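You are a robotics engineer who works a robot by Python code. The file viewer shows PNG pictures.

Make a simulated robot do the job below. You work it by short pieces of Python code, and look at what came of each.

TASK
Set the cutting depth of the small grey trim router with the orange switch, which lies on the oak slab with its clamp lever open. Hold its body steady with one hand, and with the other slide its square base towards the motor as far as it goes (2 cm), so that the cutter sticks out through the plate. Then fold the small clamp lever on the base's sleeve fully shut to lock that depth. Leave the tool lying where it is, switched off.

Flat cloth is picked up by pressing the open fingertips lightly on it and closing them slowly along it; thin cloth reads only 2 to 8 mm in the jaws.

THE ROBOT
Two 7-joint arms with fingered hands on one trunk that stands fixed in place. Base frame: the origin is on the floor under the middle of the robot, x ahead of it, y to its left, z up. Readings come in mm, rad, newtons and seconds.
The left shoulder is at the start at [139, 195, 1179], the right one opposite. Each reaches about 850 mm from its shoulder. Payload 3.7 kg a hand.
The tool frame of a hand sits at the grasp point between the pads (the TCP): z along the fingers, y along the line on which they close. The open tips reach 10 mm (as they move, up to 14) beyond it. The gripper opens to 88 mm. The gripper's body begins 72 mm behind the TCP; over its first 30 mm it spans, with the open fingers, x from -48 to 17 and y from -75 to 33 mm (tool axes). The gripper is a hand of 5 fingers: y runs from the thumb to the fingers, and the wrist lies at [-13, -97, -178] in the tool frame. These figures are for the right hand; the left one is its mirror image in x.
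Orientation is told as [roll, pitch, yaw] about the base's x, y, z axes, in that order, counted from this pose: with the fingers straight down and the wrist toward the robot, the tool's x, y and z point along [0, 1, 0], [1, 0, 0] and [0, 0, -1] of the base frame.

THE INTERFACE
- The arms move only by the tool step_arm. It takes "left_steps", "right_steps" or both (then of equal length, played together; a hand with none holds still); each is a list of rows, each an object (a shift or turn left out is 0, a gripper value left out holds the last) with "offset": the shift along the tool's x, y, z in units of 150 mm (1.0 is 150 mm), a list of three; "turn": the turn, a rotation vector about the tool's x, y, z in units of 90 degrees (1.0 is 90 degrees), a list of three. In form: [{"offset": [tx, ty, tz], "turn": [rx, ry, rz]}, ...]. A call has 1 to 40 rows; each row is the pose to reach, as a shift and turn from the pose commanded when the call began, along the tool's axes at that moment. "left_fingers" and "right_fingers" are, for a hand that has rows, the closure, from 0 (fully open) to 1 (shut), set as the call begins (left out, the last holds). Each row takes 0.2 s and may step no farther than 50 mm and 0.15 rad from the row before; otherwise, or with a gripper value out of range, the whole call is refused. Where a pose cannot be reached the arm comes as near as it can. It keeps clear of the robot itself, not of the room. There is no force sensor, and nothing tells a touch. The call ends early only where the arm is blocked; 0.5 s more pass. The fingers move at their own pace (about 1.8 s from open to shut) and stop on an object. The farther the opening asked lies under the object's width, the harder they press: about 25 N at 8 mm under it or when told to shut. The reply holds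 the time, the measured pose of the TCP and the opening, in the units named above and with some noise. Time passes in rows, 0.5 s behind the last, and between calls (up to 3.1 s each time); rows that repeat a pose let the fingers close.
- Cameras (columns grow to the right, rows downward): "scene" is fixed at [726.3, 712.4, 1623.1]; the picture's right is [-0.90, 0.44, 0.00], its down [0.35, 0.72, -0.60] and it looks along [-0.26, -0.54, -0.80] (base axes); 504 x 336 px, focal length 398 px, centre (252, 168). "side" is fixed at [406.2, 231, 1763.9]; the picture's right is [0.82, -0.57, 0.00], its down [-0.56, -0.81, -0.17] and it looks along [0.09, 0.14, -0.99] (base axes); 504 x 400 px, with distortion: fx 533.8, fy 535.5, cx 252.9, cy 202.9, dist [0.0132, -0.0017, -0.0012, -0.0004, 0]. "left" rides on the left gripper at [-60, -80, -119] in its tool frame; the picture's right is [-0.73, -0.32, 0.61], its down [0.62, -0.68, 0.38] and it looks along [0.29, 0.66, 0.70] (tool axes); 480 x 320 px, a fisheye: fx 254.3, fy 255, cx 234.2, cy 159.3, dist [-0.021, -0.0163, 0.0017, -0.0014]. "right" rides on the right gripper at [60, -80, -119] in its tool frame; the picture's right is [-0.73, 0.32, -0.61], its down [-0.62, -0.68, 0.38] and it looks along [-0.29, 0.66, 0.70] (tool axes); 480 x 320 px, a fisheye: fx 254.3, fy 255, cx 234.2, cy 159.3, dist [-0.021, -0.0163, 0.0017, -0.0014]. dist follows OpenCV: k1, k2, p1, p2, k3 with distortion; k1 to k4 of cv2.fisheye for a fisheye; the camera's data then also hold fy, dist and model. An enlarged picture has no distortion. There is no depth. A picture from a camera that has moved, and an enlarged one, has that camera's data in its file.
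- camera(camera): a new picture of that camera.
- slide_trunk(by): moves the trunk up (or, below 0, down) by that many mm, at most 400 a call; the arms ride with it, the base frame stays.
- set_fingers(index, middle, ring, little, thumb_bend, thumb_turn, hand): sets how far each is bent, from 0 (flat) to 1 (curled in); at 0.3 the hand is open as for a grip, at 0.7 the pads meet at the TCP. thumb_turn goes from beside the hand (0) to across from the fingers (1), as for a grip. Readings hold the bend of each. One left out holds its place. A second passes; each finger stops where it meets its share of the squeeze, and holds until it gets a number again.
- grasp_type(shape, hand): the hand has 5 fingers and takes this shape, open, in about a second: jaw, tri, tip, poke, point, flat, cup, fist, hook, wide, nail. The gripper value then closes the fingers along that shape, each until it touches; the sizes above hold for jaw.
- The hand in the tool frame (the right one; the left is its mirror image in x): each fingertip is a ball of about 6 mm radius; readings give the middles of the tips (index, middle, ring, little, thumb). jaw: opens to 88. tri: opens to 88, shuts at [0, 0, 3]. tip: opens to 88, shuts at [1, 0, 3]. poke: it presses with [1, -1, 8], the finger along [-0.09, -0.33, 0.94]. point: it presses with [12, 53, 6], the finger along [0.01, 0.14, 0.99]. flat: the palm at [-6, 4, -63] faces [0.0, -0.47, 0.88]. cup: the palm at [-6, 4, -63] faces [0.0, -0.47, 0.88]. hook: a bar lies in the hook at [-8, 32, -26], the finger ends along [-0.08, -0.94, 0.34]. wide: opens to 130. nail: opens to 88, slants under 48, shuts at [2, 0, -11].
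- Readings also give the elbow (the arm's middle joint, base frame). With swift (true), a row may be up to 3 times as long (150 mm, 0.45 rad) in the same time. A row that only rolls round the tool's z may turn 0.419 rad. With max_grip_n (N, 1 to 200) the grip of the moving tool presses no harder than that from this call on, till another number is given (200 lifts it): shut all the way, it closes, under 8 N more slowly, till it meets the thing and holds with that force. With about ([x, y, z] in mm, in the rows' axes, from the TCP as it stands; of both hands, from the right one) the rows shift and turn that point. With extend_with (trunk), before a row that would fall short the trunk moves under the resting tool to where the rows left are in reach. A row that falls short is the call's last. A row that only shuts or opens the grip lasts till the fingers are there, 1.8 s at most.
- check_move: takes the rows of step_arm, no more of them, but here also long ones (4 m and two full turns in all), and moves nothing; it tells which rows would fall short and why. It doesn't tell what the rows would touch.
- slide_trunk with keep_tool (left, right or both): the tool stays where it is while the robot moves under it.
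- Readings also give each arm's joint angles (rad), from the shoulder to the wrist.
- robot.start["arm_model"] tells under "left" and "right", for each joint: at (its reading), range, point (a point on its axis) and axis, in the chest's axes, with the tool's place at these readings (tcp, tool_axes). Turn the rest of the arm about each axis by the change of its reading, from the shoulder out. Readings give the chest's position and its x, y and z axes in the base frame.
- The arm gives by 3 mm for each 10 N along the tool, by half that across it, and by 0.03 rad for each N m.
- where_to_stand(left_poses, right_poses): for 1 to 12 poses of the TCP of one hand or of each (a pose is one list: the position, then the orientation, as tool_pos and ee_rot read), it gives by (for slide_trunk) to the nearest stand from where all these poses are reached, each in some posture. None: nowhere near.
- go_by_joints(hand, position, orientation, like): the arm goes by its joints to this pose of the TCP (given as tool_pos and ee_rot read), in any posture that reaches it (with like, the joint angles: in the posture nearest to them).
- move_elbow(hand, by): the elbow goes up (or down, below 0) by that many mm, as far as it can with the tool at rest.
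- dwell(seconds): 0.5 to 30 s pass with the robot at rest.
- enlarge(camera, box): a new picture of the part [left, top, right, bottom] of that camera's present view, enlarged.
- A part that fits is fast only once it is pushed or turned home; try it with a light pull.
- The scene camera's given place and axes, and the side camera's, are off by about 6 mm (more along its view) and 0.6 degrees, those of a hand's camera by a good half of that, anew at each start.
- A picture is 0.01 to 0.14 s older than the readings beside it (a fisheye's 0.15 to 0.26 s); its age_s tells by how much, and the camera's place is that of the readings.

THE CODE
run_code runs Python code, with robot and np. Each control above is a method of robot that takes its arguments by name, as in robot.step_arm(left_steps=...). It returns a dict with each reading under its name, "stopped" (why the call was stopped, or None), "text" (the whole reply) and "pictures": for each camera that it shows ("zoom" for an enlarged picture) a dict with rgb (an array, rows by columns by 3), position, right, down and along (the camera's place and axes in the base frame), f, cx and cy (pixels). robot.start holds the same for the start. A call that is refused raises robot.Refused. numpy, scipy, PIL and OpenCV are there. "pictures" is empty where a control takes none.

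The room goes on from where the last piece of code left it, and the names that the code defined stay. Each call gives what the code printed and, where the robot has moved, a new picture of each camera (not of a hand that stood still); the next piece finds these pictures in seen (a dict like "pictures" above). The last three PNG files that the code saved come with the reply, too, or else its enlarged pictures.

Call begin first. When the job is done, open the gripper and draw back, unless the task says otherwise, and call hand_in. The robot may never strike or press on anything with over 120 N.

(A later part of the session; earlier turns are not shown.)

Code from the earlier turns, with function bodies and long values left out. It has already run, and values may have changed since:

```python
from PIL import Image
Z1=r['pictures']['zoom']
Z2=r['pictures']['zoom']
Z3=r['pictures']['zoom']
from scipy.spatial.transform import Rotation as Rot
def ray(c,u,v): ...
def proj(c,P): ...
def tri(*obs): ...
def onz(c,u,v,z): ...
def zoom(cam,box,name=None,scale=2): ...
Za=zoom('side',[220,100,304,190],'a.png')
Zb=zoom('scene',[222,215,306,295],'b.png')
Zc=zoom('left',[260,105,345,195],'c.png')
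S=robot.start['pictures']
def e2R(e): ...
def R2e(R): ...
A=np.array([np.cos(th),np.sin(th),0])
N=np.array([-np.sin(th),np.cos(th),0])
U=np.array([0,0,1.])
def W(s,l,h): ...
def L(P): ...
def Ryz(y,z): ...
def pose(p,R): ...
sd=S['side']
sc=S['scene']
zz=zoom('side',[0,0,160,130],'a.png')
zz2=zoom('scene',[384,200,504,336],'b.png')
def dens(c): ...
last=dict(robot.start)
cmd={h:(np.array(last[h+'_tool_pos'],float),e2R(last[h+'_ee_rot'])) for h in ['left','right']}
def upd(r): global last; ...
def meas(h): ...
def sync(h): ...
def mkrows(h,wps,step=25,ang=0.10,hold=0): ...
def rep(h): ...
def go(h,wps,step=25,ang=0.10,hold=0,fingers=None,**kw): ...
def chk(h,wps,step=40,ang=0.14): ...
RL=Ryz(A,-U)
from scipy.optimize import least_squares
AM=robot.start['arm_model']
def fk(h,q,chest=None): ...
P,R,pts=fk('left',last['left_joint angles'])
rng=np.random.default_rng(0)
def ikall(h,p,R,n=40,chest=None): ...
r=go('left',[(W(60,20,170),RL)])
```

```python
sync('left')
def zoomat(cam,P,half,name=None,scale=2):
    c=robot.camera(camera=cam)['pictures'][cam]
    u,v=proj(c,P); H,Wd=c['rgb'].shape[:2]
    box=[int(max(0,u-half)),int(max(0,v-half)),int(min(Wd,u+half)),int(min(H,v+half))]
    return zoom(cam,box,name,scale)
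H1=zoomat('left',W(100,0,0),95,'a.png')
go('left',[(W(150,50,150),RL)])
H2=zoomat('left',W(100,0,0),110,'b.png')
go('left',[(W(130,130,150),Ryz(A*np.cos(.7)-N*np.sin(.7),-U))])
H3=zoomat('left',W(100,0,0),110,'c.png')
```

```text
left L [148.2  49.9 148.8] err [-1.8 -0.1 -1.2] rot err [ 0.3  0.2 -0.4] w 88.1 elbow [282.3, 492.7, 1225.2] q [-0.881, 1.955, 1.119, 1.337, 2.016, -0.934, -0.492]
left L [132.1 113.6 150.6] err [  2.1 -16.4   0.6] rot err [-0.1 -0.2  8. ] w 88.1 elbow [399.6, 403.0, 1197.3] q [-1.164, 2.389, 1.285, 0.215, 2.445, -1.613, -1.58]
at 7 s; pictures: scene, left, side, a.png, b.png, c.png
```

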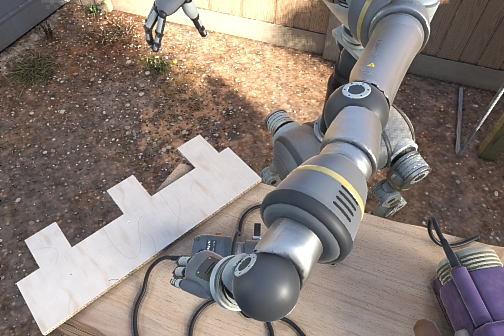

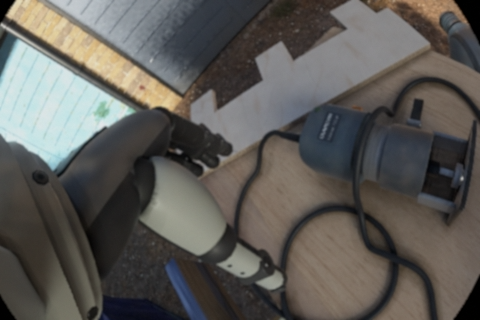

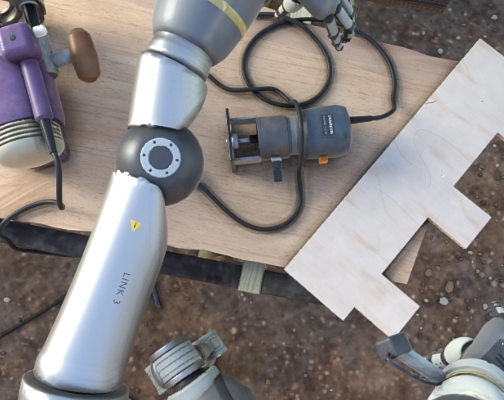

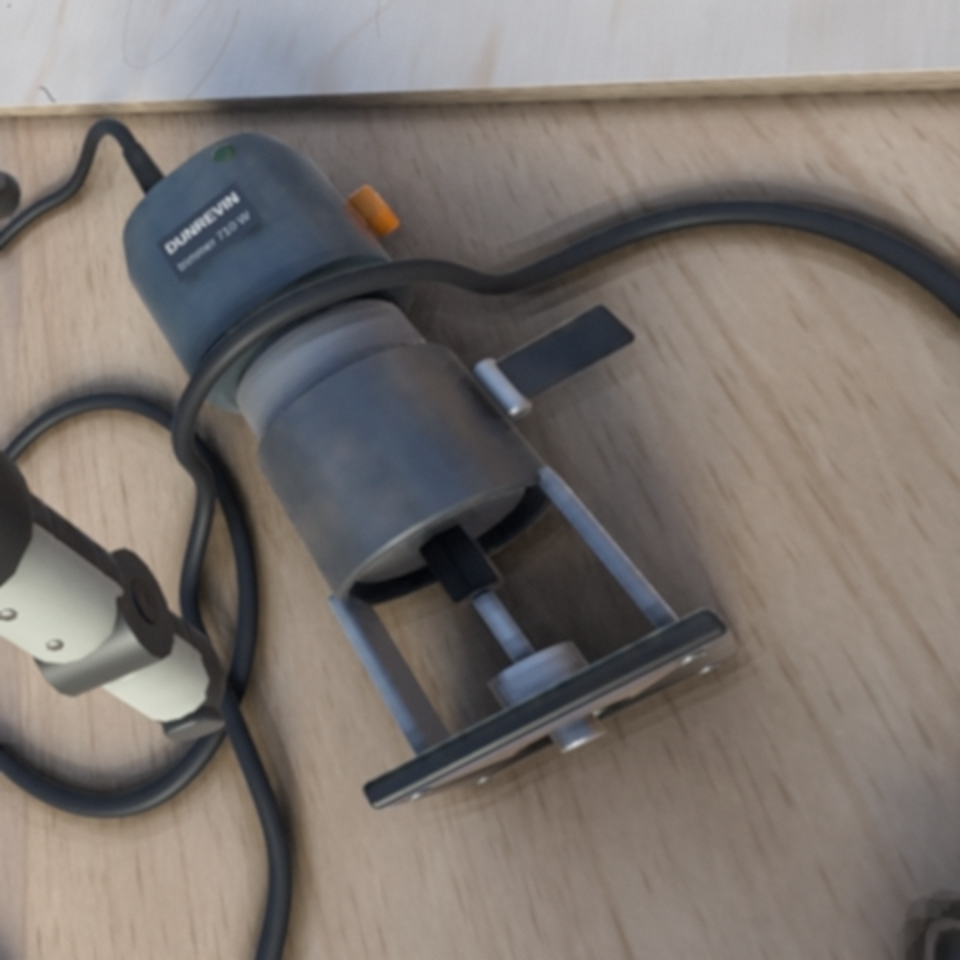

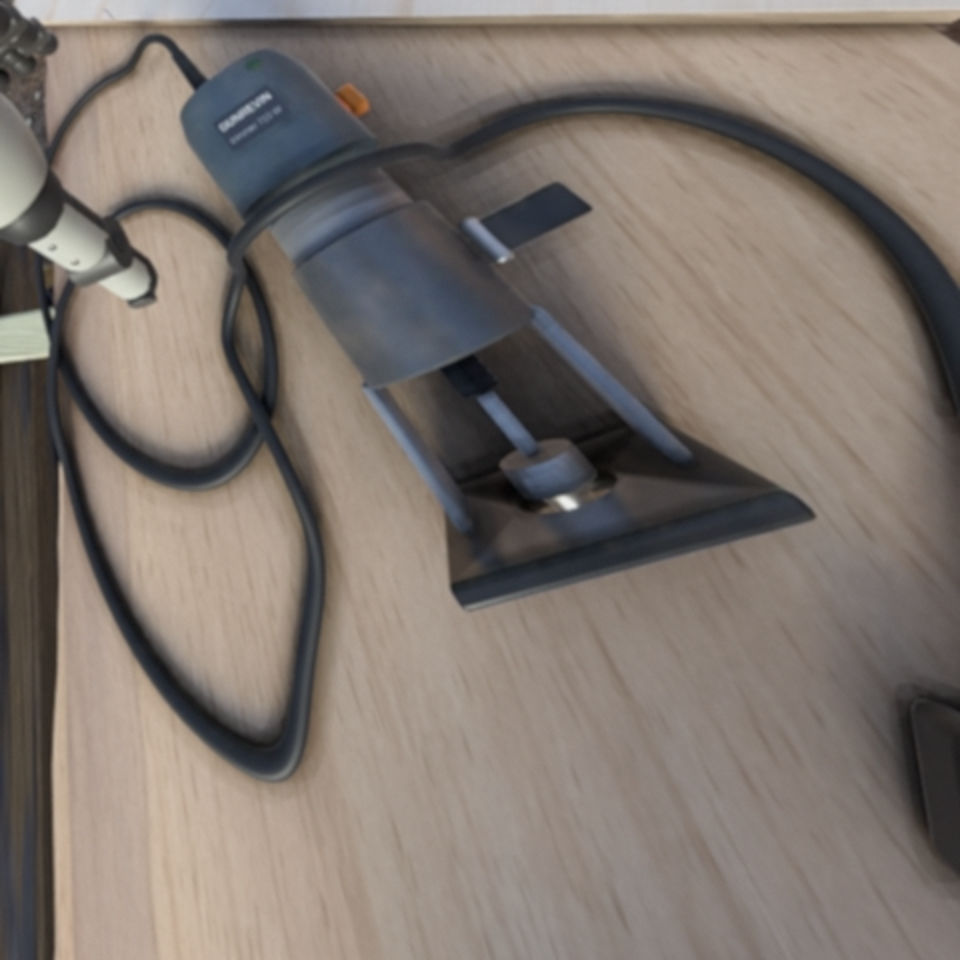

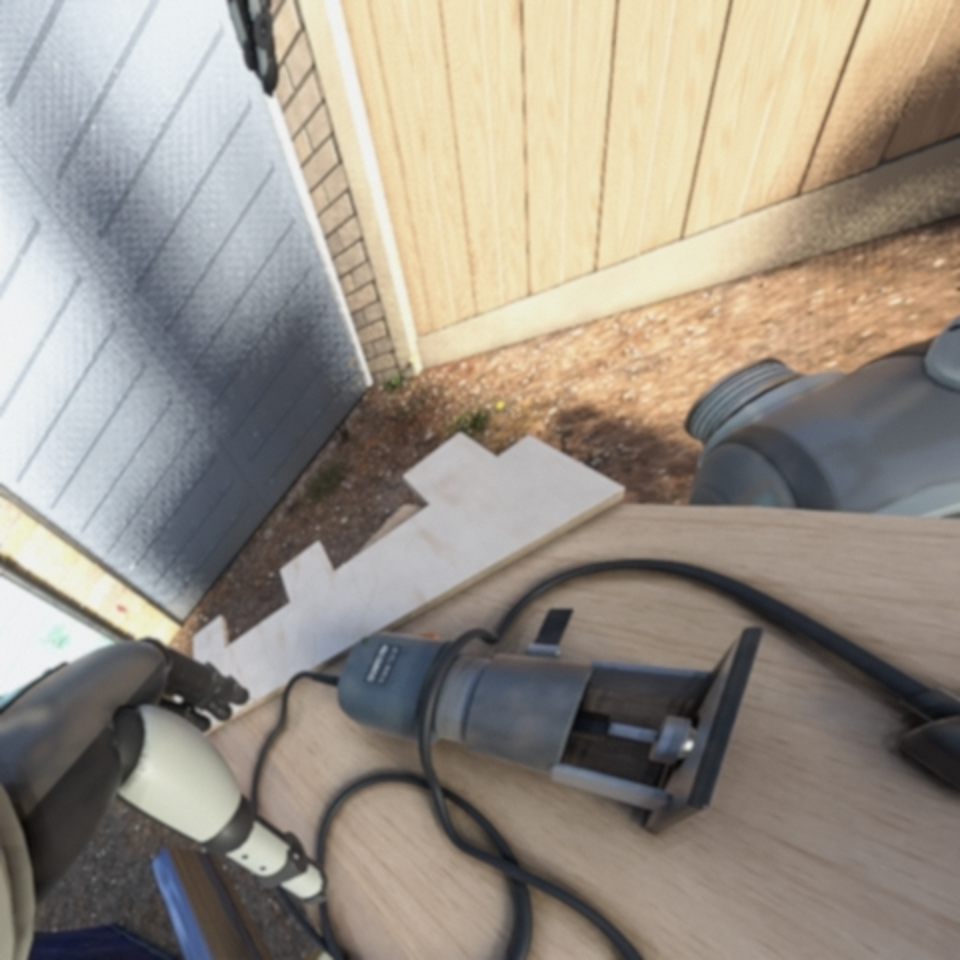

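```python
print(last['text'][:300])
H4=zoom('left',[335,100,425,190],'a.png')
H5=zoom('left',[385,90,480,230],'b.png')
pose3=meas('left')
sync('left')
chk('left',[(W(110,40,150),RL)])
```

```text
time_s: 6.9
left_tool_pos: [684.4, 494.5, 1037.6]
left_ee_rot: [0.002, -0.003, -1.06]
left_width: 88.1
left_shape: jaw
left_bend: [0.3, 0.3, 0.3, 0.3, 0.3, 0.97]
left_fingertips: [[-4.9, 48.5, 2.0], [9.1, 51.0, 3.3], [23.0, 50.7, -0.4], [36.1, 47.8, -16.3], [0.2, -49.8, 1.3]]
left_joint angles: [-1.
5 every row is in reach
left fingertips at the last pose, as now bent (base frame): [[671.0, 413.0, 1033.0], [678.0, 425.0, 1032.0], [685.0, 438.0, 1035.0], [689.0, 450.0, 1051.0], [586.0, 465.0, 1035.0]]
at 7 s; pictures: scene, side, a.png, b.png
```

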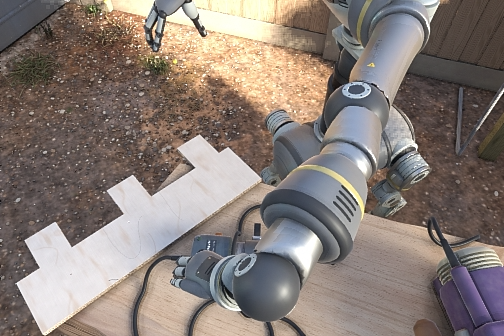

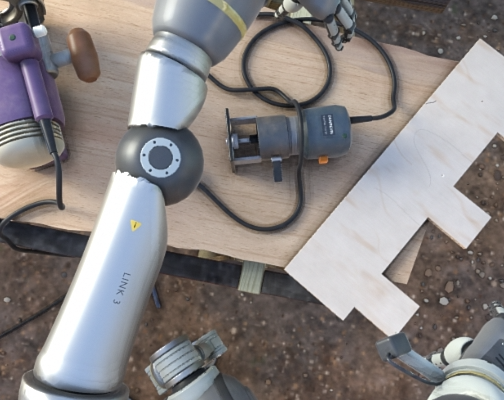

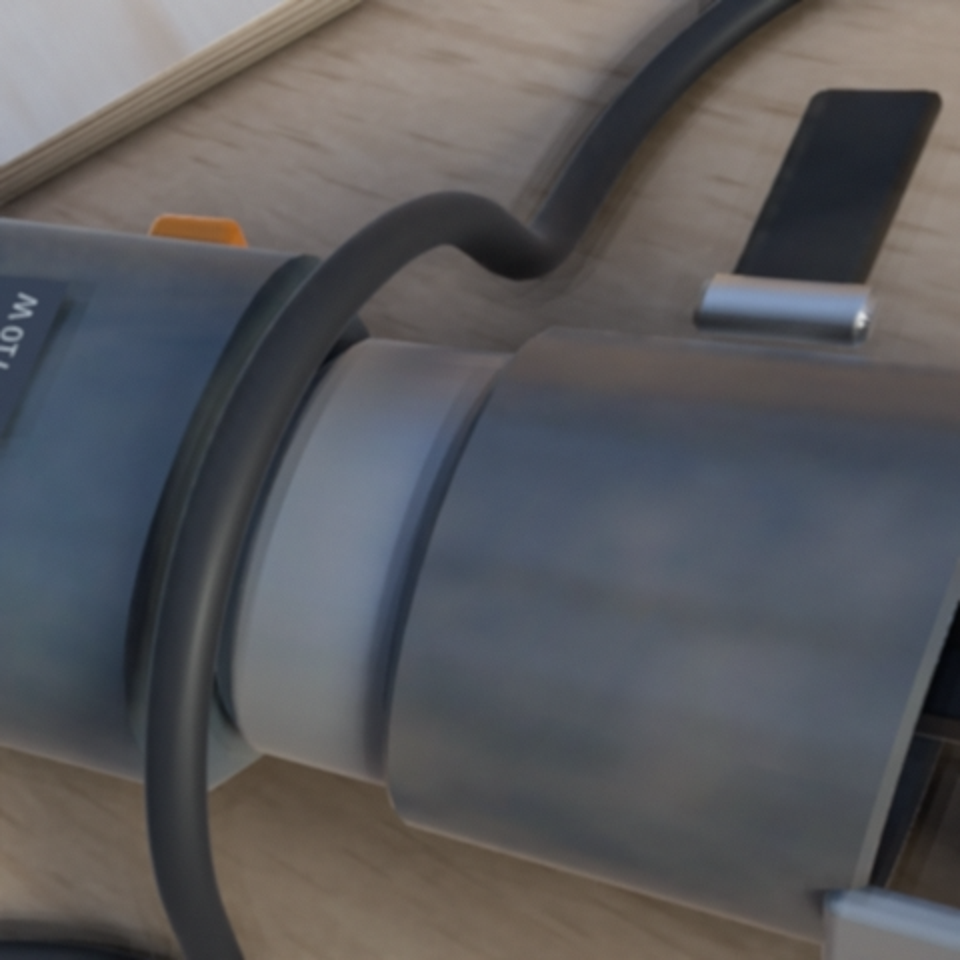

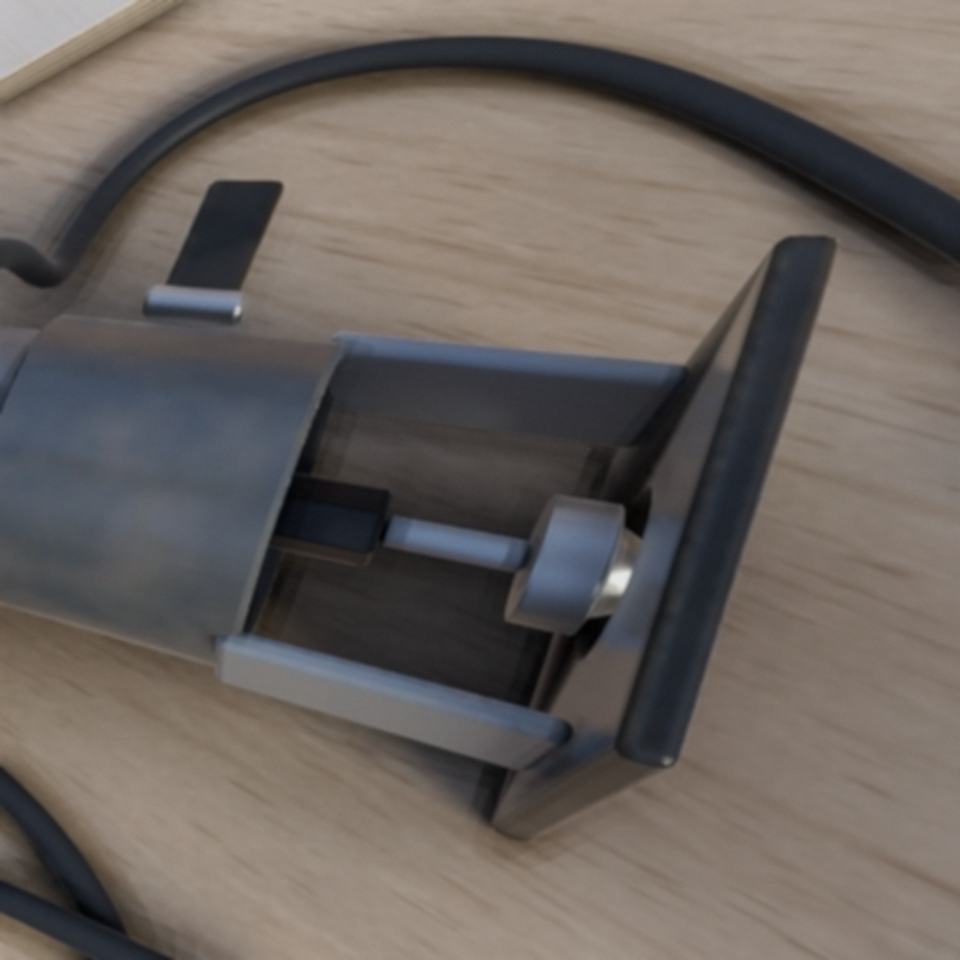

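```python
go('left',[(W(110,40,150),RL)])
Rs=e2R(robot.start['left_ee_rot'])
views={'Za':(Za,'side',None),'Z1':(Z1,'side',None),'sd':(sd,'side',None),'Zb':(Zb,'scene',None),'Z2':(Z2,'scene',None),'sc':(sc,'scene',None),
 'Zc':(Zc,'left',Rs),'Z3':(Z3,'left',Rs),'l0':(S['left'],'left',Rs),'H1':(H1,'left',RL),'H2':(H2,'left',RL),'H3':(H3,'left',pose3[1]),'H4':(H4,'left',pose3[1]),'H5':(H5,'left',pose3[1])}
obs={'tf':dict(Za=(192,73),Zb=(763,495),Zc=(22,795),H1=(370,795),H2=(460,598),H5=(645,757)),
'tn':dict(Za=(235,537),Zb=(757,137),Zc=(560,677),H1=(717,620),H2=(800,503),H5=(808,240)),
'lp':dict(Za=(614,718),Zb=(477,71),Zc=(835,320),H1=(634,337),H2=(592,208),H4=(940,94)),
'lm':dict(Za=(684,712),Zb=(424,70),Zc=(826,252),H1=(602,305),H2=(558,182),H4=(818,92)),
'hp':dict(Za=(584,523),Zb=(480,194),Zc=(587,380),H1=(521,409),H2=(506,257),H4=(866,315)),
'hm':dict(Za=(677,517),Zb=(409,192),H1=(484,368),H2=(468,223),H4=(702,302)),
'led':dict(Z1=(424,184),Z2=(97,118),Z3=(191,91),H1=(224,153),H2=(253,64)),
'board':dict(sd=(285,270),sc=(262,180),l0=(420,123),H3=(624,490)),
'bit':dict(Za=(187,365),Zc=(400,877),H1=(580,740)),
'bf':dict(Zb=(733,632),H5=(510,835)),
'bn':dict(Za=(255,638),Zc=(768,875)),
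'sw':dict(Z1=(356,260),Z3=(256,145),H1=(374,210),H2=(353,100))}
CAL={k:np.zeros(6) for k in ['side','scene','left','right']}
def corr(c,kind,Rt=None,x=None):
    x=CAL[kind] if x is None else x
    t,w=x[:3],x[3:]
    if Rt is not None: t=Rt@t; w=Rt@w
    Q=Rot.from_rotvec(w).as_matrix(); d=dict(c)
    d['position']=np.array(c['position'])+t
    for k in ['right','down','along']: d[k]=Q@np.array(c[k])
    return d
names=list(obs); kinds=['side','scene','left']
P0=np.array([tri(*[(views[v][0],*uv) for v,uv in obs[n].items()])[0] for n in names])
def resid(x,show=False):
    cs={k:x[6*i:6*i+6] for i,k in enumerate(kinds)}; P=x[18:].reshape(-1,3); r=[]
    for n,p in zip(names,P):
        for v,uv in obs[n].items():
            c,k,Rt=views[v]; o,d=ray(corr(c,k,Rt,cs[k]),*uv)
            e=np.cross(p-o,d); r+=list(e/(1.0 if k=='left' else .7))
            if show and np.linalg.norm(e)>1.5: print(n,v,np.linalg.norm(e).round(1))
    for k in kinds:
        s=.55 if k=='left' else 1
        r+=list(cs[k][:3]/(4.5*s))+list(cs[k][3:]/(0.007*s))
    return np.array(r)
sol=least_squares(resid,np.r_[np.zeros(18),P0.ravel()],loss='soft_l1',x_scale=np.r_[np.tile([1,1,1,.002,.002,.002],3),np.ones(P0.size)])
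resid(sol.x,True)
for i,k in enumerate(kinds): CAL[k]=sol.x[6*i:6*i+6]; print(k,CAL[k][:3].round(1),np.degrees(CAL[k][3:]).round(2))
PT=dict(zip(names,sol.x[18:].reshape(-1,3)))
for n in names: print(n,PT[n].round(1),L(PT[n]))
```

```text
left L [109.7  42.2 149.9] err [-0.3  2.2 -0.1] rot err [0.4 0.  0.1] w 88.1 elbow [246.0, 511.8, 1217.3] q [-0.789, 1.831, 1.072, 1.478, 1.951, -0.955, -0.449]
tn H1 1.8
lp H2 1.9
hp H2 1.9
hm H1 1.7
led H2 2.3
sw H2 1.5
side [-2.9 -0.2  0.9] [-0.02  0.24  0.16]
scene [ 1.4 18.7  9.4] [ 0.05 -0.03  0.68]
left [ 1.7 -5.9  2. ] [-0.18  0.53 -0.05]
tf [532.9 503.8 920. ] [-5.3 49.3 33. ]
tn [490.7 425.3 919.4] [ -4.8 -39.9  32.4]
lp [534.4 363.1 882.7] [ 63.3 -73.6  -4.3]
lm [545.9 356.7 881.7] [ 76.5 -73.6  -5.3]
hp [550.3 396.7 888.3] [ 61.2 -36.5   1.3]
hm [565.5 388.4 887.1] [ 78.5 -36.5   0.1]
led [668.9 356.7 914.6] [184.4 -14.8  27.6]
board [467.6 232.6 837.6] [  67.1 -220.1  -49.4]
bit [506.5 469.5 874.1] [-12.1   6.5 -12.9]
bf [533.6 505.  837.4] [ -5.3  50.6 -49.6]
bn [491.3 426.1 829.6] [ -4.7 -38.8 -57.4]
sw [626.4 348.4 874.1] [151.1 -42.4 -12.9]
at 9 s; pictures: scene, left, side
```

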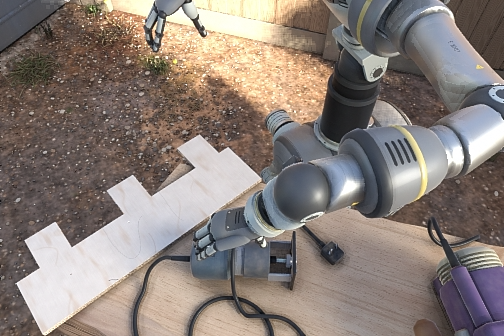

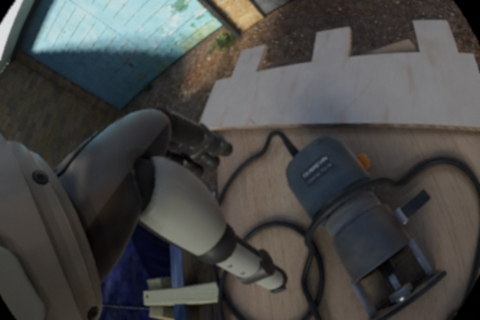

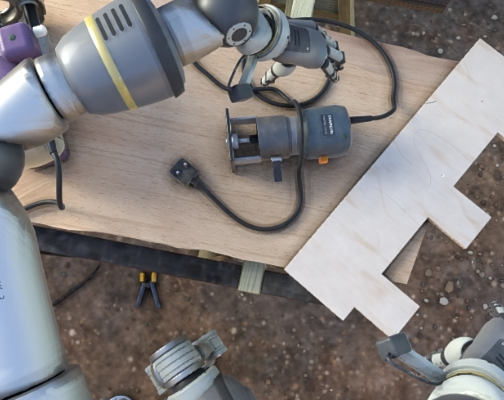

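```python
from PIL import ImageDraw
def tips(h):
    p,R=meas(h); return np.array([p+R@np.array(t) for t in last[h+'_fingertips']])
def cc(c,kind): return corr(c,kind,meas(kind)[1] if kind in('left','right') else None)
def over(c,pts,name,rad=6,col='red',c2=None,lines=()):
    im=Image.fromarray(c['rgb']).copy(); d=ImageDraw.Draw(im)
    for cam,cl in [(c,col)]+([(c2,'cyan')] if c2 is not None else []):
        for P in pts:
            u,v=proj(cam,P); r=rad*cam['f']/np.linalg.norm(P-cam['position'])
            d.ellipse([u-r,v-r,u+r,v+r],outline=cl); d.point([u,v],fill=cl)
    for ln in lines:
        d.line([tuple(proj(c,P)) for P in ln],fill='yellow')
    im.save(name)
T=tips('left')
z=zoom('left',[170,110,330,310],'a.png'); over(cc(z,'left'),T,'a.png',c2=z)
z=zoomat('side',meas('left')[0],50,'b.png'); over(cc(z,'side'),T,'b.png',c2=z)
z=zoomat('scene',meas('left')[0],45,'c.png'); over(cc(z,'scene'),T,'c.png',c2=z)
```

```text
at 9 s; pictures: a.png, b.png, c.png
```

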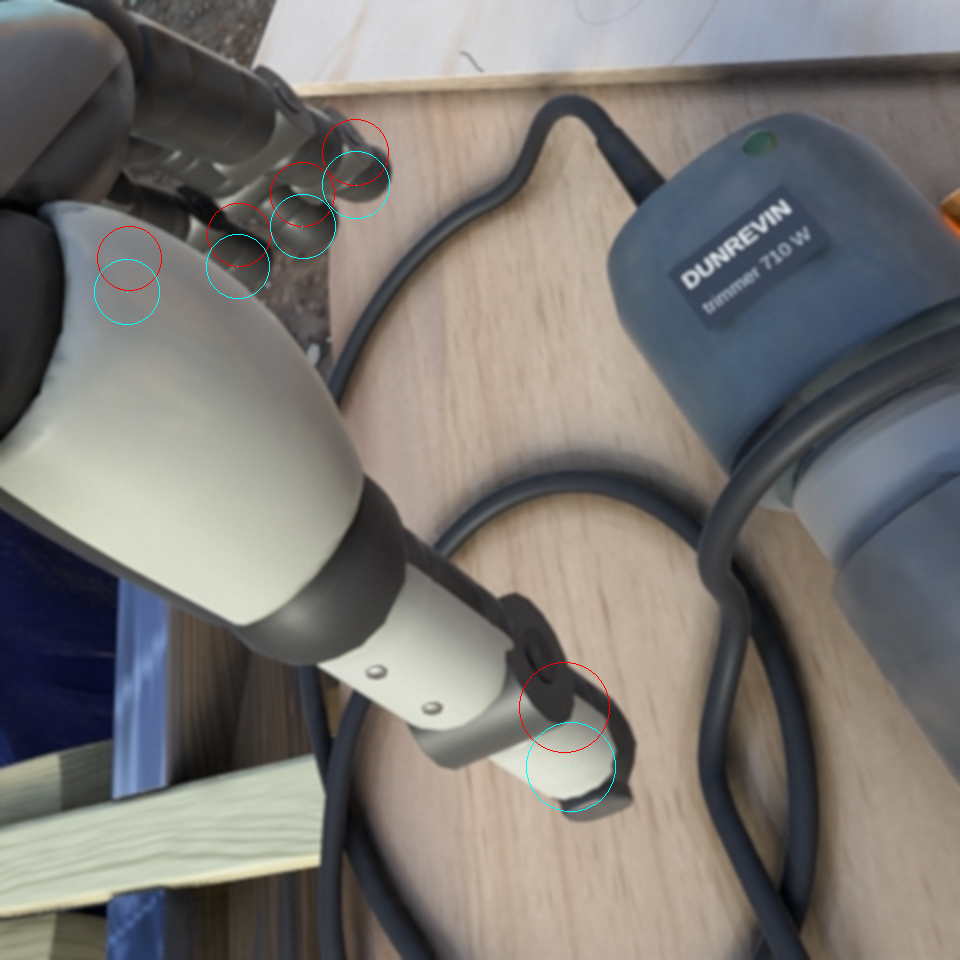

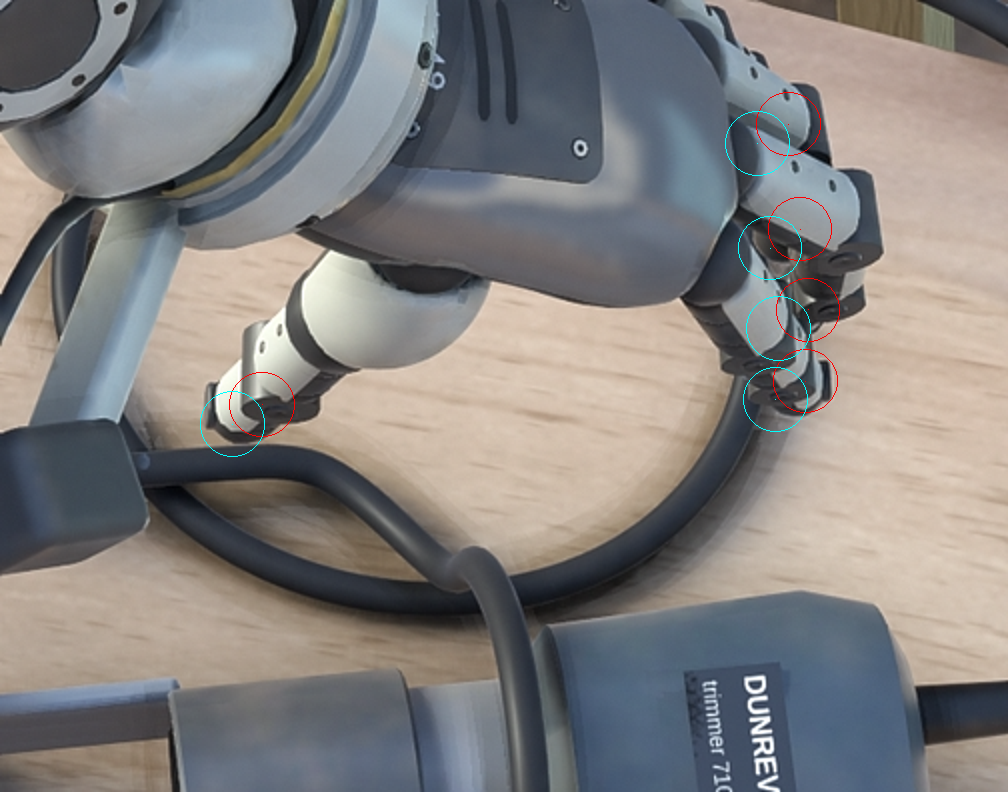

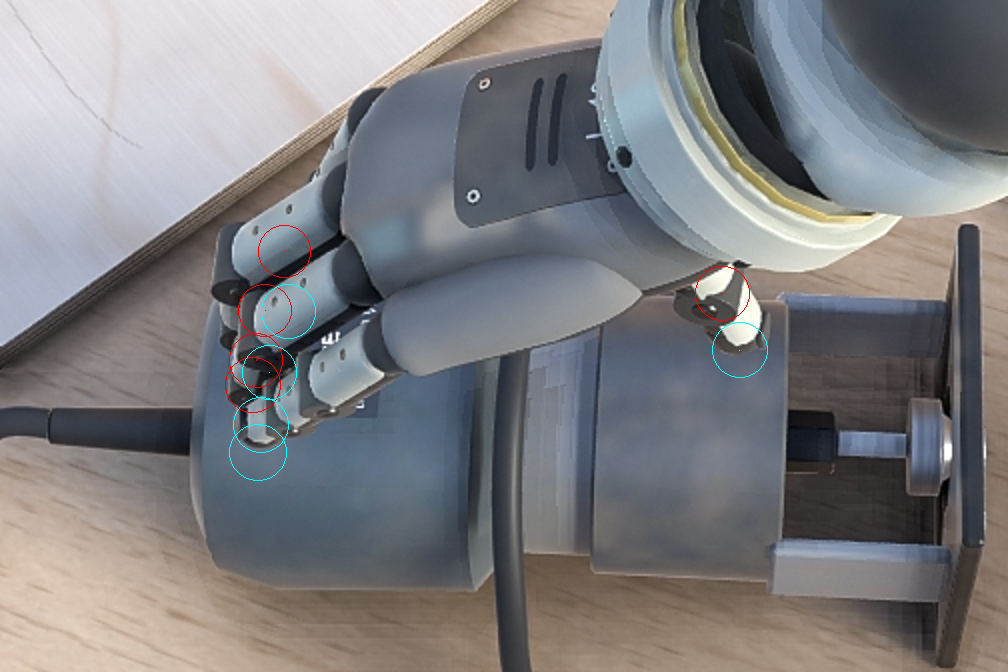

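```python
for i in range(3):
    r=robot.camera(camera='left'); c=r['pictures']['left']; print(r.get('left_tool_pos'),r.get('left_ee_rot'),c['position'],c['along'])
F1=zoom('left',[170,110,330,310],'a.png')
F2=zoomat('side',meas('left')[0],50,'b.png')
F3=zoomat('scene',meas('left')[0],45,'c.png')
views.update(F1=(F1,'left',RL),F2=(F2,'side',None),F3=(F3,'scene',None))
known=[('F1',T[4],(588,768)),('F1',T[0],(358,170)),('F2',T[4],(235,413)),('F2',T[0],(800,388)),('F3',T[4],(740,330)),('F3',T[1],(262,425))]
groups={'Zc':0,'Z3':0,'l0':0,'H1':1,'H2':2,'H3':3,'H4':3,'H5':3}
def resid(x,show=False):
    cs={k:x[6*i:6*i+6] for i,k in enumerate(kinds)}; g=x[18:42].reshape(4,6); P=x[42:].reshape(-1,3); r=[]
    C={v:corr(c,k,Rt,cs[k]+(g[groups[v]] if v in groups else 0)) for v,(c,k,Rt) in views.items()}
    for n,p in zip(names,P):
        for v,uv in obs[n].items():
            o,d=ray(C[v],*uv); e=np.cross(p-o,d); r+=list(e/.8)
            if show and np.linalg.norm(e)>1.5: print(n,v,np.linalg.norm(e).round(1))
    for v,p,uv in known:
        o,d=ray(C[v],*uv); e=np.cross(p-o,d); r+=list(e/1.2)
        if show: print('known',v,np.linalg.norm(e).round(1))
    for k in kinds:
        s=.55 if k=='left' else 1
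        r+=list(cs[k][:3]/(4.5*s))+list(cs[k][3:]/(0.007*s))
    r+=list((g[:,:3]/.7).ravel())+list((g[:,3:]/.003).ravel())
    return np.array(r)
sol=least_squares(resid,np.r_[np.zeros(42),P0.ravel()],x_scale=np.r_[np.tile([1,1,1,.002,.002,.002],7),np.ones(P0.size)])
resid(sol.x,True)
for i,k in enumerate(kinds): CAL[k]=sol.x[6*i:6*i+6]; print(k,CAL[k][:3].round(1),np.degrees(CAL[k][3:]).round(2))
G=sol.x[18:42].reshape(4,6); print(G[:,:3].round(1),np.degrees(G[:,3:]).round(2))
PT=dict(zip(names,sol.x[42:].reshape(-1,3)))
for n in names: print(n,PT[n].round(1),L(PT[n]))
import os
for f in 'abc': os.remove(f+'.png')
```

```text
None None [ 533.2  426.1 1156.8] [ 0.7152 -0.0541 -0.6968]
None None [ 533.2  426.1 1156.8] [ 0.7152 -0.0541 -0.6968]
None None [ 533.2  426.1 1156.8] [ 0.7152 -0.0541 -0.6968]
board sc 2.4
known F1 0.4
known F1 4.5
known F2 2.1
known F2 2.2
known F3 4.4
known F3 10.7
side [ 1.6  3.1 -6.4] [-0.22  0.25  0.03]
scene [-5.1 -0.2  4.3] [ 0.14 -0.49 -0.07]
left [ 0.2 -0.7 -3.2] [-0.19 -0.    0.13]
[[ 0.3  0.4 -0.4]
 [ 0.   0.6 -0.1]
 [-0.5 -1.4 -0.5]
 [-0.3  1.4 -0.1]] [[-0.31  0.13  0.01]
 [-0.14  0.   -0.02]
 [ 0.39 -0.14  0.17]
 [-0.31 -0.01  0.04]]
tf [534.5 496.  934.5] [-0.2 43.2 47.5]
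tn [493.4 420.3 934.1] [ -0.1 -42.9  47.1]
lp [535.5 359.6 898.9] [ 66.  -76.1  11.9]
lm [546.4 353.5 898.3] [ 78.5 -76.2  11.3]
hp [551.  392.  904.2] [ 64.1 -40.2  17.2]
hm [565.4 384.1 903.3] [ 80.5 -40.2  16.3]
led [665.1 353.1 931.6] [182.9 -19.8  44.6]
board [470.  233.2 856.1] [  68.9 -218.4  -30.9]
bit [508.5 462.4 891.1] [-6.9  1.2  4.1]
bf [536.  497.1 855.7] [  0.6  44.9 -31.3]
bn [493.5 420.7 848.5] [ -0.2 -42.6 -38.5]
sw [624. 345. 892.] [150.7 -46.5   5. ]
at 9 s; pictures: 047_zoom.png, 049_zoom.png, 051_zoom.png
```

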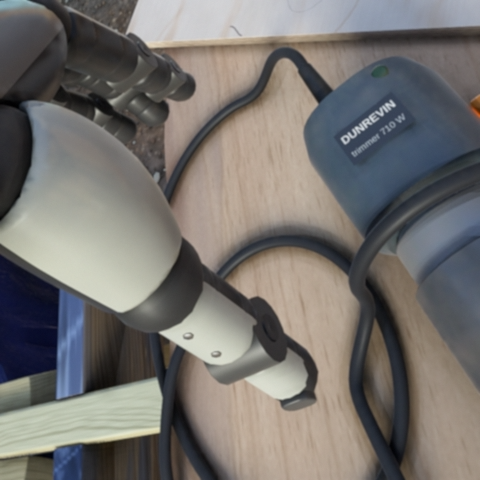

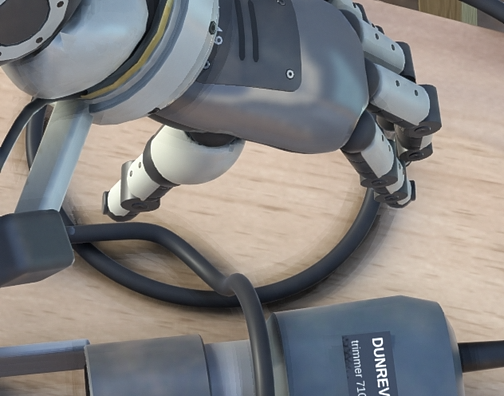

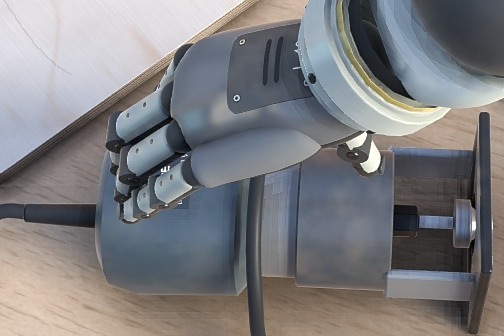

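```python
known=known[:5]
sol=least_squares(resid,sol.x,x_scale=np.r_[np.tile([1,1,1,.002,.002,.002],7),np.ones(P0.size)])
resid(sol.x,True)
for i,k in enumerate(kinds): CAL[k]=sol.x[6*i:6*i+6]; print(k,CAL[k][:3].round(1),np.degrees(CAL[k][3:]).round(2))
G=sol.x[18:42].reshape(4,6)
PT=dict(zip(names,sol.x[42:].reshape(-1,3)))
C={v:corr(c,k,Rt,CAL[k]+(G[groups[v]] if v in groups else 0)) for v,(c,k,Rt) in views.items()}
O=(PT['tf']+PT['tn'])/2-np.array([0,0,43.]); print('O',O)
for n in names: print(n,PT[n].round(1),L(PT[n]))
from scipy.spatial import cKDTree
curves={'H4':[(790,0),(680,65),(600,165),(555,235),(520,252),(470,222),(425,222),(345,285),(270,390),(215,530),(183,670),(178,800),(205,950)],
'H1':[(700,213),(600,238),(520,278),(490,283),(430,271),(350,282),(270,315),(210,368),(185,420),(187,455),(205,480),(200,540),(190,600),(205,650),(232,710),(265,800)],
'Za':[(720,0),(770,20),(805,40),(835,130),(850,270),(853,400),(850,520),(836,620),(835,700),(843,790)],
'Zb':[(345,0),(312,60),(300,120),(298,160),(280,150),(262,200),(248,320),(240,450),(243,570),(257,670)],
'Zc':[(958,187),(860,195),(770,190),(690,155),(610,110),(500,78),(390,68),(280,78),(180,120),(100,185),(66,260),(78,330),(103,390),(90,460),(20,570)],
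'H3':[(600,568),(540,590),(505,622),(493,640),(472,633),(448,655),(428,700),(425,750),(438,800),(458,842),(520,872),(590,915)]}
trees={v:cKDTree(np.c_[np.interp(np.linspace(0,len(c)-1,3000),range(len(c)),np.array(c)[:,0]),np.interp(np.linspace(0,len(c)-1,3000),range(len(c)),np.array(c)[:,1])]) for v,c in curves.items()}
cord=[]
for uv in [(600,238),(520,278),(490,283),(460,276),(430,271),(390,275),(350,282),(310,296),(270,315),(240,340),(210,368),(193,396),(185,420),(187,455),(205,480),(200,540),(190,600)]:
    o,d=ray(C['H1'],*uv); best=None
    for t in np.arange(200,450,.5):
        P=o+d*t; es=[]
        for v in ['H4','Za','Zb','Zc','H3']:
            e=trees[v].query(proj(C[v],P))[0]*np.linalg.norm(P-C[v]['position'])/C[v]['f']; es.append(e)
        s=sum(min(e,4)**2 for e in es)
        if best is None or s<best[0]: best=(s,P,es)
    q=L(best[1]); cord.append(best[1]); print(q,'r',np.hypot(q[1],q[2]).round(1),np.round(best[2],1))
def circ(s,r): return [W(s,r*np.cos(t),r*np.sin(t)) for t in np.linspace(0,2*np.pi,60)]
mdl=[circ(50,36),circ(97,36),circ(117,32.5),circ(124,43),circ(180,43),circ(197,38),[W(0,-44,44),W(0,44,44),W(0,44,-44),W(0,-44,-44),W(0,-44,44)]]
for v,f in [('H1','a.png'),('H4','b.png'),('Zb','c.png')]: over(C[v],cord,f,rad=3.5,lines=mdl)
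```

```text
board sc 1.5
known F1 0.9
known F1 2.0
known F2 1.8
known F2 1.9
known F3 1.7
side [ 0.9  2.3 -5.2] [-0.18  0.18  0.12]
scene [0.7 6.3 5. ] [ 0.25 -0.05  0.56]
left [ 1.7 -0.1  0.1] [-0.05  0.13  0.05]
O [514.9916382  460.45487703 885.02993156]
tf [535.6 498.8 928.3] [-0.2 43.5 43.2]
tn [494.4 422.1 927.8] [  0.2 -43.5  42.8]
lp [537.2 360.9 891.4] [ 67.1 -76.8   6.3]
lm [548.2 354.8 890.7] [ 79.8 -76.9   5.7]
hp [552.7 393.7 896.9] [ 65.1 -40.5  11.9]
hm [567.3 385.8 895.7] [ 81.6 -40.5  10.7]
led [668.8 354.6 923.1] [185.8 -19.3  38.1]
board [471.4 232.8 847.3] [  70.7 -220.7  -37.7]
bit [509.6 464.8 883.9] [-6.8  1.3 -1.1]
bf [536.4 499.9 847. ] [ -0.1  44.9 -38.1]
bn [494.7 422.7 840.2] [  0.2 -42.9 -44.9]
sw [626.8 346.4 883.9] [152.8 -46.6  -1.1]
[ 135.2 -106.7  -92.9] r 141.5 [ 0.1 34.3 14.  35.8  0.3]
[112.  -68.4 -24.8] r 72.8 [0.1 0.1 0.2 0.1 1. ]
[111.4 -59.5 -12.7] r 60.8 [0.  0.8 0.7 0.6 0.1]
[112.7 -53.2   2.3] r 53.2 [0.7 0.2 0.5 0.2 0.9]
[114.1 -47.   14.9] r 49.3 [0.2 0.3 0.1 0.3 0.4]
[114.3 -36.9  28.3] r 46.5 [0.8 0.  0.3 0.4 0.1]
[115.6 -26.5  37.2] r 45.7 [2.  0.8 0.9 0.6 1.9]
[115.1 -15.1  45.8] r 48.2 [2.4 0.  0.3 1.3 1.3]
[115.1  -2.5  50.9] r 51.0 [2.1 0.2 0.5 2.6 1.5]
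[115.4  10.   48.8] r 49.8 [1.4 0.3 0.3 1.8 0.9]
[115.9  24.   44.8] r 50.8 [1.7 0.1 0.8 2.9 0.2]
[114.8  35.6  38.2] r 52.2 [0.4 0.1 0.3 1.9 0.9]
[114.1  44.9  29.1] r 53.5 [0.5 0.4 0.5 1.7 0.9]
[112.5  57.    9.2] r 57.7 [0.3 2.1 0.9 1.2 0.6]
[111.7  63.8 -15.7] r 65.7 [3.2 1.4 0.2 1.  0.2]
[100.4  83.2 -33.5] r 89.7 [36.3  9.3 25.   0.3  0.2]
[ 84.6  99.5 -37.3] r 106.3 [68.2 31.4 49.6  4.2  0.1]
at 9 s; pictures: a.png, b.png, c.png
```

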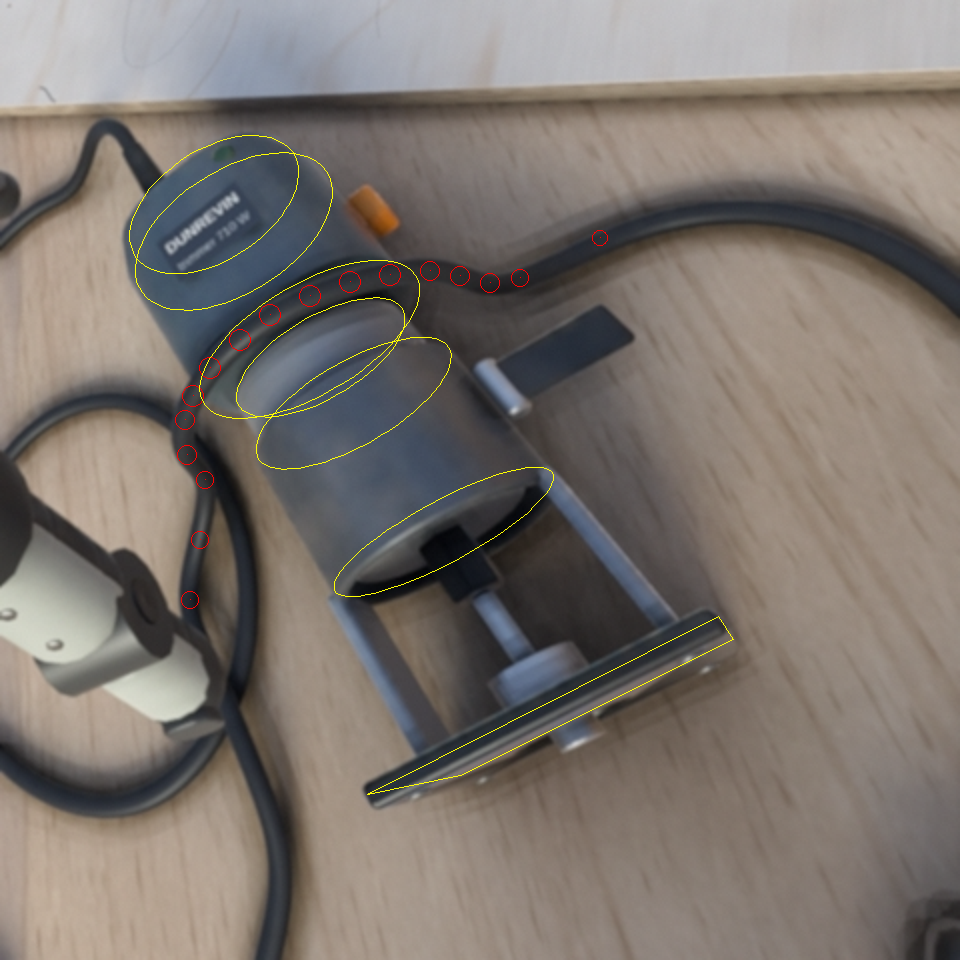

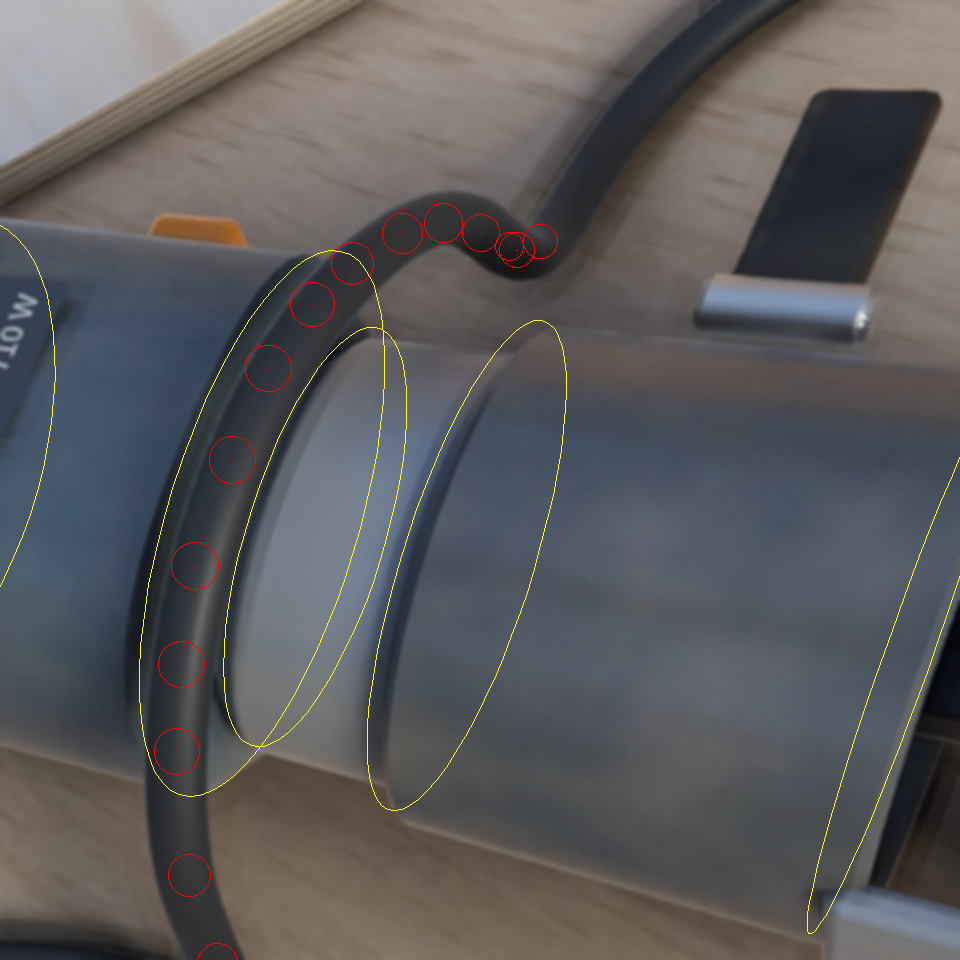

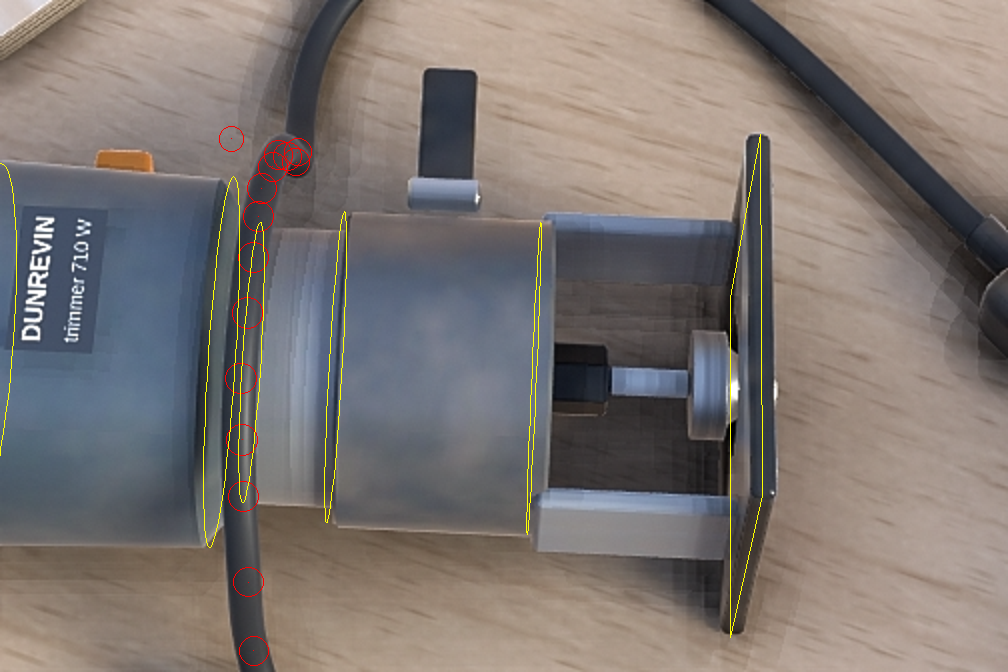

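```python
go('left',[(W(-10,-10,190),RL)])
r=robot.slide_trunk(by=-100,keep_tool='both'); upd(r); print(r['text'])
```

```text
left L [ -9.8  -8.4 189.1] err [ 0.2  1.6 -0.9] rot err [ 0.3 -0.2  0. ] w 88.1 elbow [131.6, 529.8, 1156.9] q [-0.546, 1.424, 1.157, 1.852, 1.77, -1.278, -0.346]
time_s: 12.7
left_tool_pos: [501.9, 457.5, 1074.6]
left_ee_rot: [0.006, 0.0, -0.501]
left_width: 88.1
left_shape: jaw
left_bend: [0.3, 0.3, 0.3, 0.3, 0.3, 0.97]
left_fingertips: [[-4.9, 48.5, 2.0], [9.1, 51.0, 3.3], [23.0, 50.7, -0.4], [36.1, 47.8, -16.3], [0.2, -49.8, 1.3]]
left_joint angles: [-0.26, 1.363, 1.62, 1.922, 1.887, -1.66, -0.239]
left_elbow: [189.3, 531.1, 1048.4]
right_tool_pos: [568.6, 60.8, 1165.1]
right_ee_rot: [0.001, -0.001, -0.001]
right_width: 87.6
right_shape: jaw
right_bend: [0.3, 0.3, 0.3, 0.3, 0.3, 0.97]
right_fingertips: [[5.3, 49.1, 2.1], [-8.6, 50.1, 3.3], [-23.4, 50.1, -0.3], [-35.9, 48.3, -16.1], [0.7, -49.9, 0.6]]
right_joint angles: [2.674, 0.208, -1.175, 1.822, -1.662, 1.958, -1.581]
right_elbow: [515.3, -238.2, 1233.3]
trunk travel left (down, up): [-100.0, 316.0]
chest position: [208.2, 0.3, 1084.3]
chest axes: [[0.8051, 0.0, -0.5931], [0.0, 1.0, 0.0], [0.5931, 0.0, 0.8051]]
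at 13 s; pictures: scene, left, side
```

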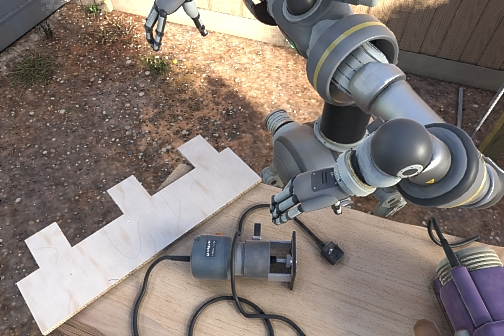

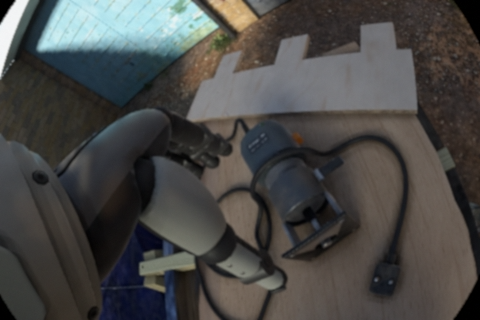

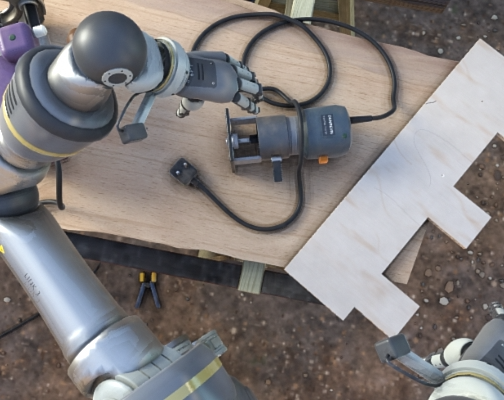

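```python
r=robot.move_elbow(hand='left',by=130); upd(r); print(r['stopped']); rep('left'); sync('left'); sync('right')
def RR(t,yaw=0):
    a=np.radians(t); n=Rot.from_rotvec(U*np.radians(yaw)).apply(N)
    return Ryz(n*np.cos(a)+U*np.sin(a),n*np.sin(a)-U*np.cos(a))
for t in [15,20,25,30,35,40,50]:
    r=robot.where_to_stand(right_poses=[pose(W(172,0,0),RR(t)),pose(W(172,0,0)-RR(t)[:,2]*80,RR(t))])
    print(t,r['text'])
for t in [20,30,40]:
    sols=ikall('right',W(172,0,0),RR(t),16)
    print(t,[(q.round(2).tolist(),e.round(0).tolist()) for q,e in sols])
```

```text
None
left L [ -9.7  -8.2 189. ] err [ 0.3  1.8 -1. ] rot err [ 0.4 -0.1  0. ] w 88.1 elbow [154.4, 518.8, 1105.5] q [-1.124, 1.272, 2.278, 1.92, 2.04, -1.433, -0.333]
15 by: -100.0
20 by: -100.0
25 by: -100.0
30 by: -100.0
35 by: -100.0
40 by: -100.0
50 by: -100.0
20 [([2.24, -0.35, -1.81, 1.08, 1.09, -0.48, 0.77], [526.0, -54.0, 1078.0]), ([2.11, -0.33, -1.63, 1.08, -2.16, 0.6, -2.51], [527.0, -59.0, 1041.0]), ([2.06, -0.33, -1.57, 1.08, 0.95, -0.64, 0.59], [525.0, -59.0, 1030.0]), ([2.18, -0.34, -1.73, 1.08, -2.1, 0.54, -2.44], [527.0, -57.0, 1061.0]), ([2.17, -0.34, -1.72, 1.08, -2.11, 0.54, -2.44], [527.0, -57.0, 1059.0]), ([1.73, -0.4, -1.12, 1.08, 0.64, -0.89, 0.24], [492.0, -40.0, 950.0]), ([2.33, -0.37, -1.93, 1.08, -1.99, 0.4, -2.27], [521.0, -47.0, 1100.0])]
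30 [([1.71, -0.31, -1.22, 1.19, 0.55, -0.69, 0.4], [499.0, -68.0, 935.0]), ([2.05, -0.26, -1.65, 1.19, -2.54, 0.49, -2.19], [533.0, -80.0, 1022.0]), ([1.89, -0.26, -1.45, 1.19, -2.54, 0.58, -2.46], [522.0, -80.0, 980.0]), ([1.52, -0.39, -0.98, 1.19, 0.45, -0.79, 0.13], [465.0, -45.0, 899.0]), ([2.15, -0.28, -1.78, 1.19, -2.58, 0.43, -1.99], [535.0, -76.0, 1051.0]), ([1.77, -0.29, -1.3, 1.19, -2.57, 0.66, -2.65], [508.0, -73.0, 949.0]), ([1.91, -0.26, -1.47, 1.19, -2.54, 0.57, -2.43], [524.0, -80.0, 984.0])]
40 [([1.76, -0.22, -1.4, 1.25, -2.86, 0.47, -2.33], [512.0, -92.0, 941.0]), ([2.41, -0.38, -2.21, 1.25, 2.86, 0.48, -0.67], [521.0, -50.0, 1117.0]), ([1.7, -0.24, -1.33, 1.25, -2.83, 0.49, -2.45], [504.0, -89.0, 927.0]), ([1.44, -0.35, -1.0, 1.25, 0.39, -0.6, 0.14], [454.0, -59.0, 874.0]), ([1.97, -0.21, -1.66, 1.25, 0.12, -0.43, 1.32], [533.0, -95.0, 997.0]), ([1.69, -0.24, -1.31, 1.25, -2.83, 0.5, -2.48], [503.0, -88.0, 924.0]), ([1.76, -0.22, -1.4, 1.25, -2.86, 0.47, -2.32], [513.0, -93.0, 942.0]), ([2.06, -0.23, -1.77, 1.25, 0.03, -0.42, 1.55], [537.0, -91.0, 1022.0]), ([1.73, -0.23, -1.37, 1.25, 0.29, -0.48, 0.76], [509.0, -91.0, 935.0]), ([1.75, -0.22, -1.39, 1.25, -2.86, 0.48, -2.34], [511.0, -92.0, 939.0]), ([1.63, -0.26, -1.24, 1.25, 0.34, -0.52, 0.54], [493.0, -84.0, 911.0])]
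at 15 s; pictures: scene, side
```

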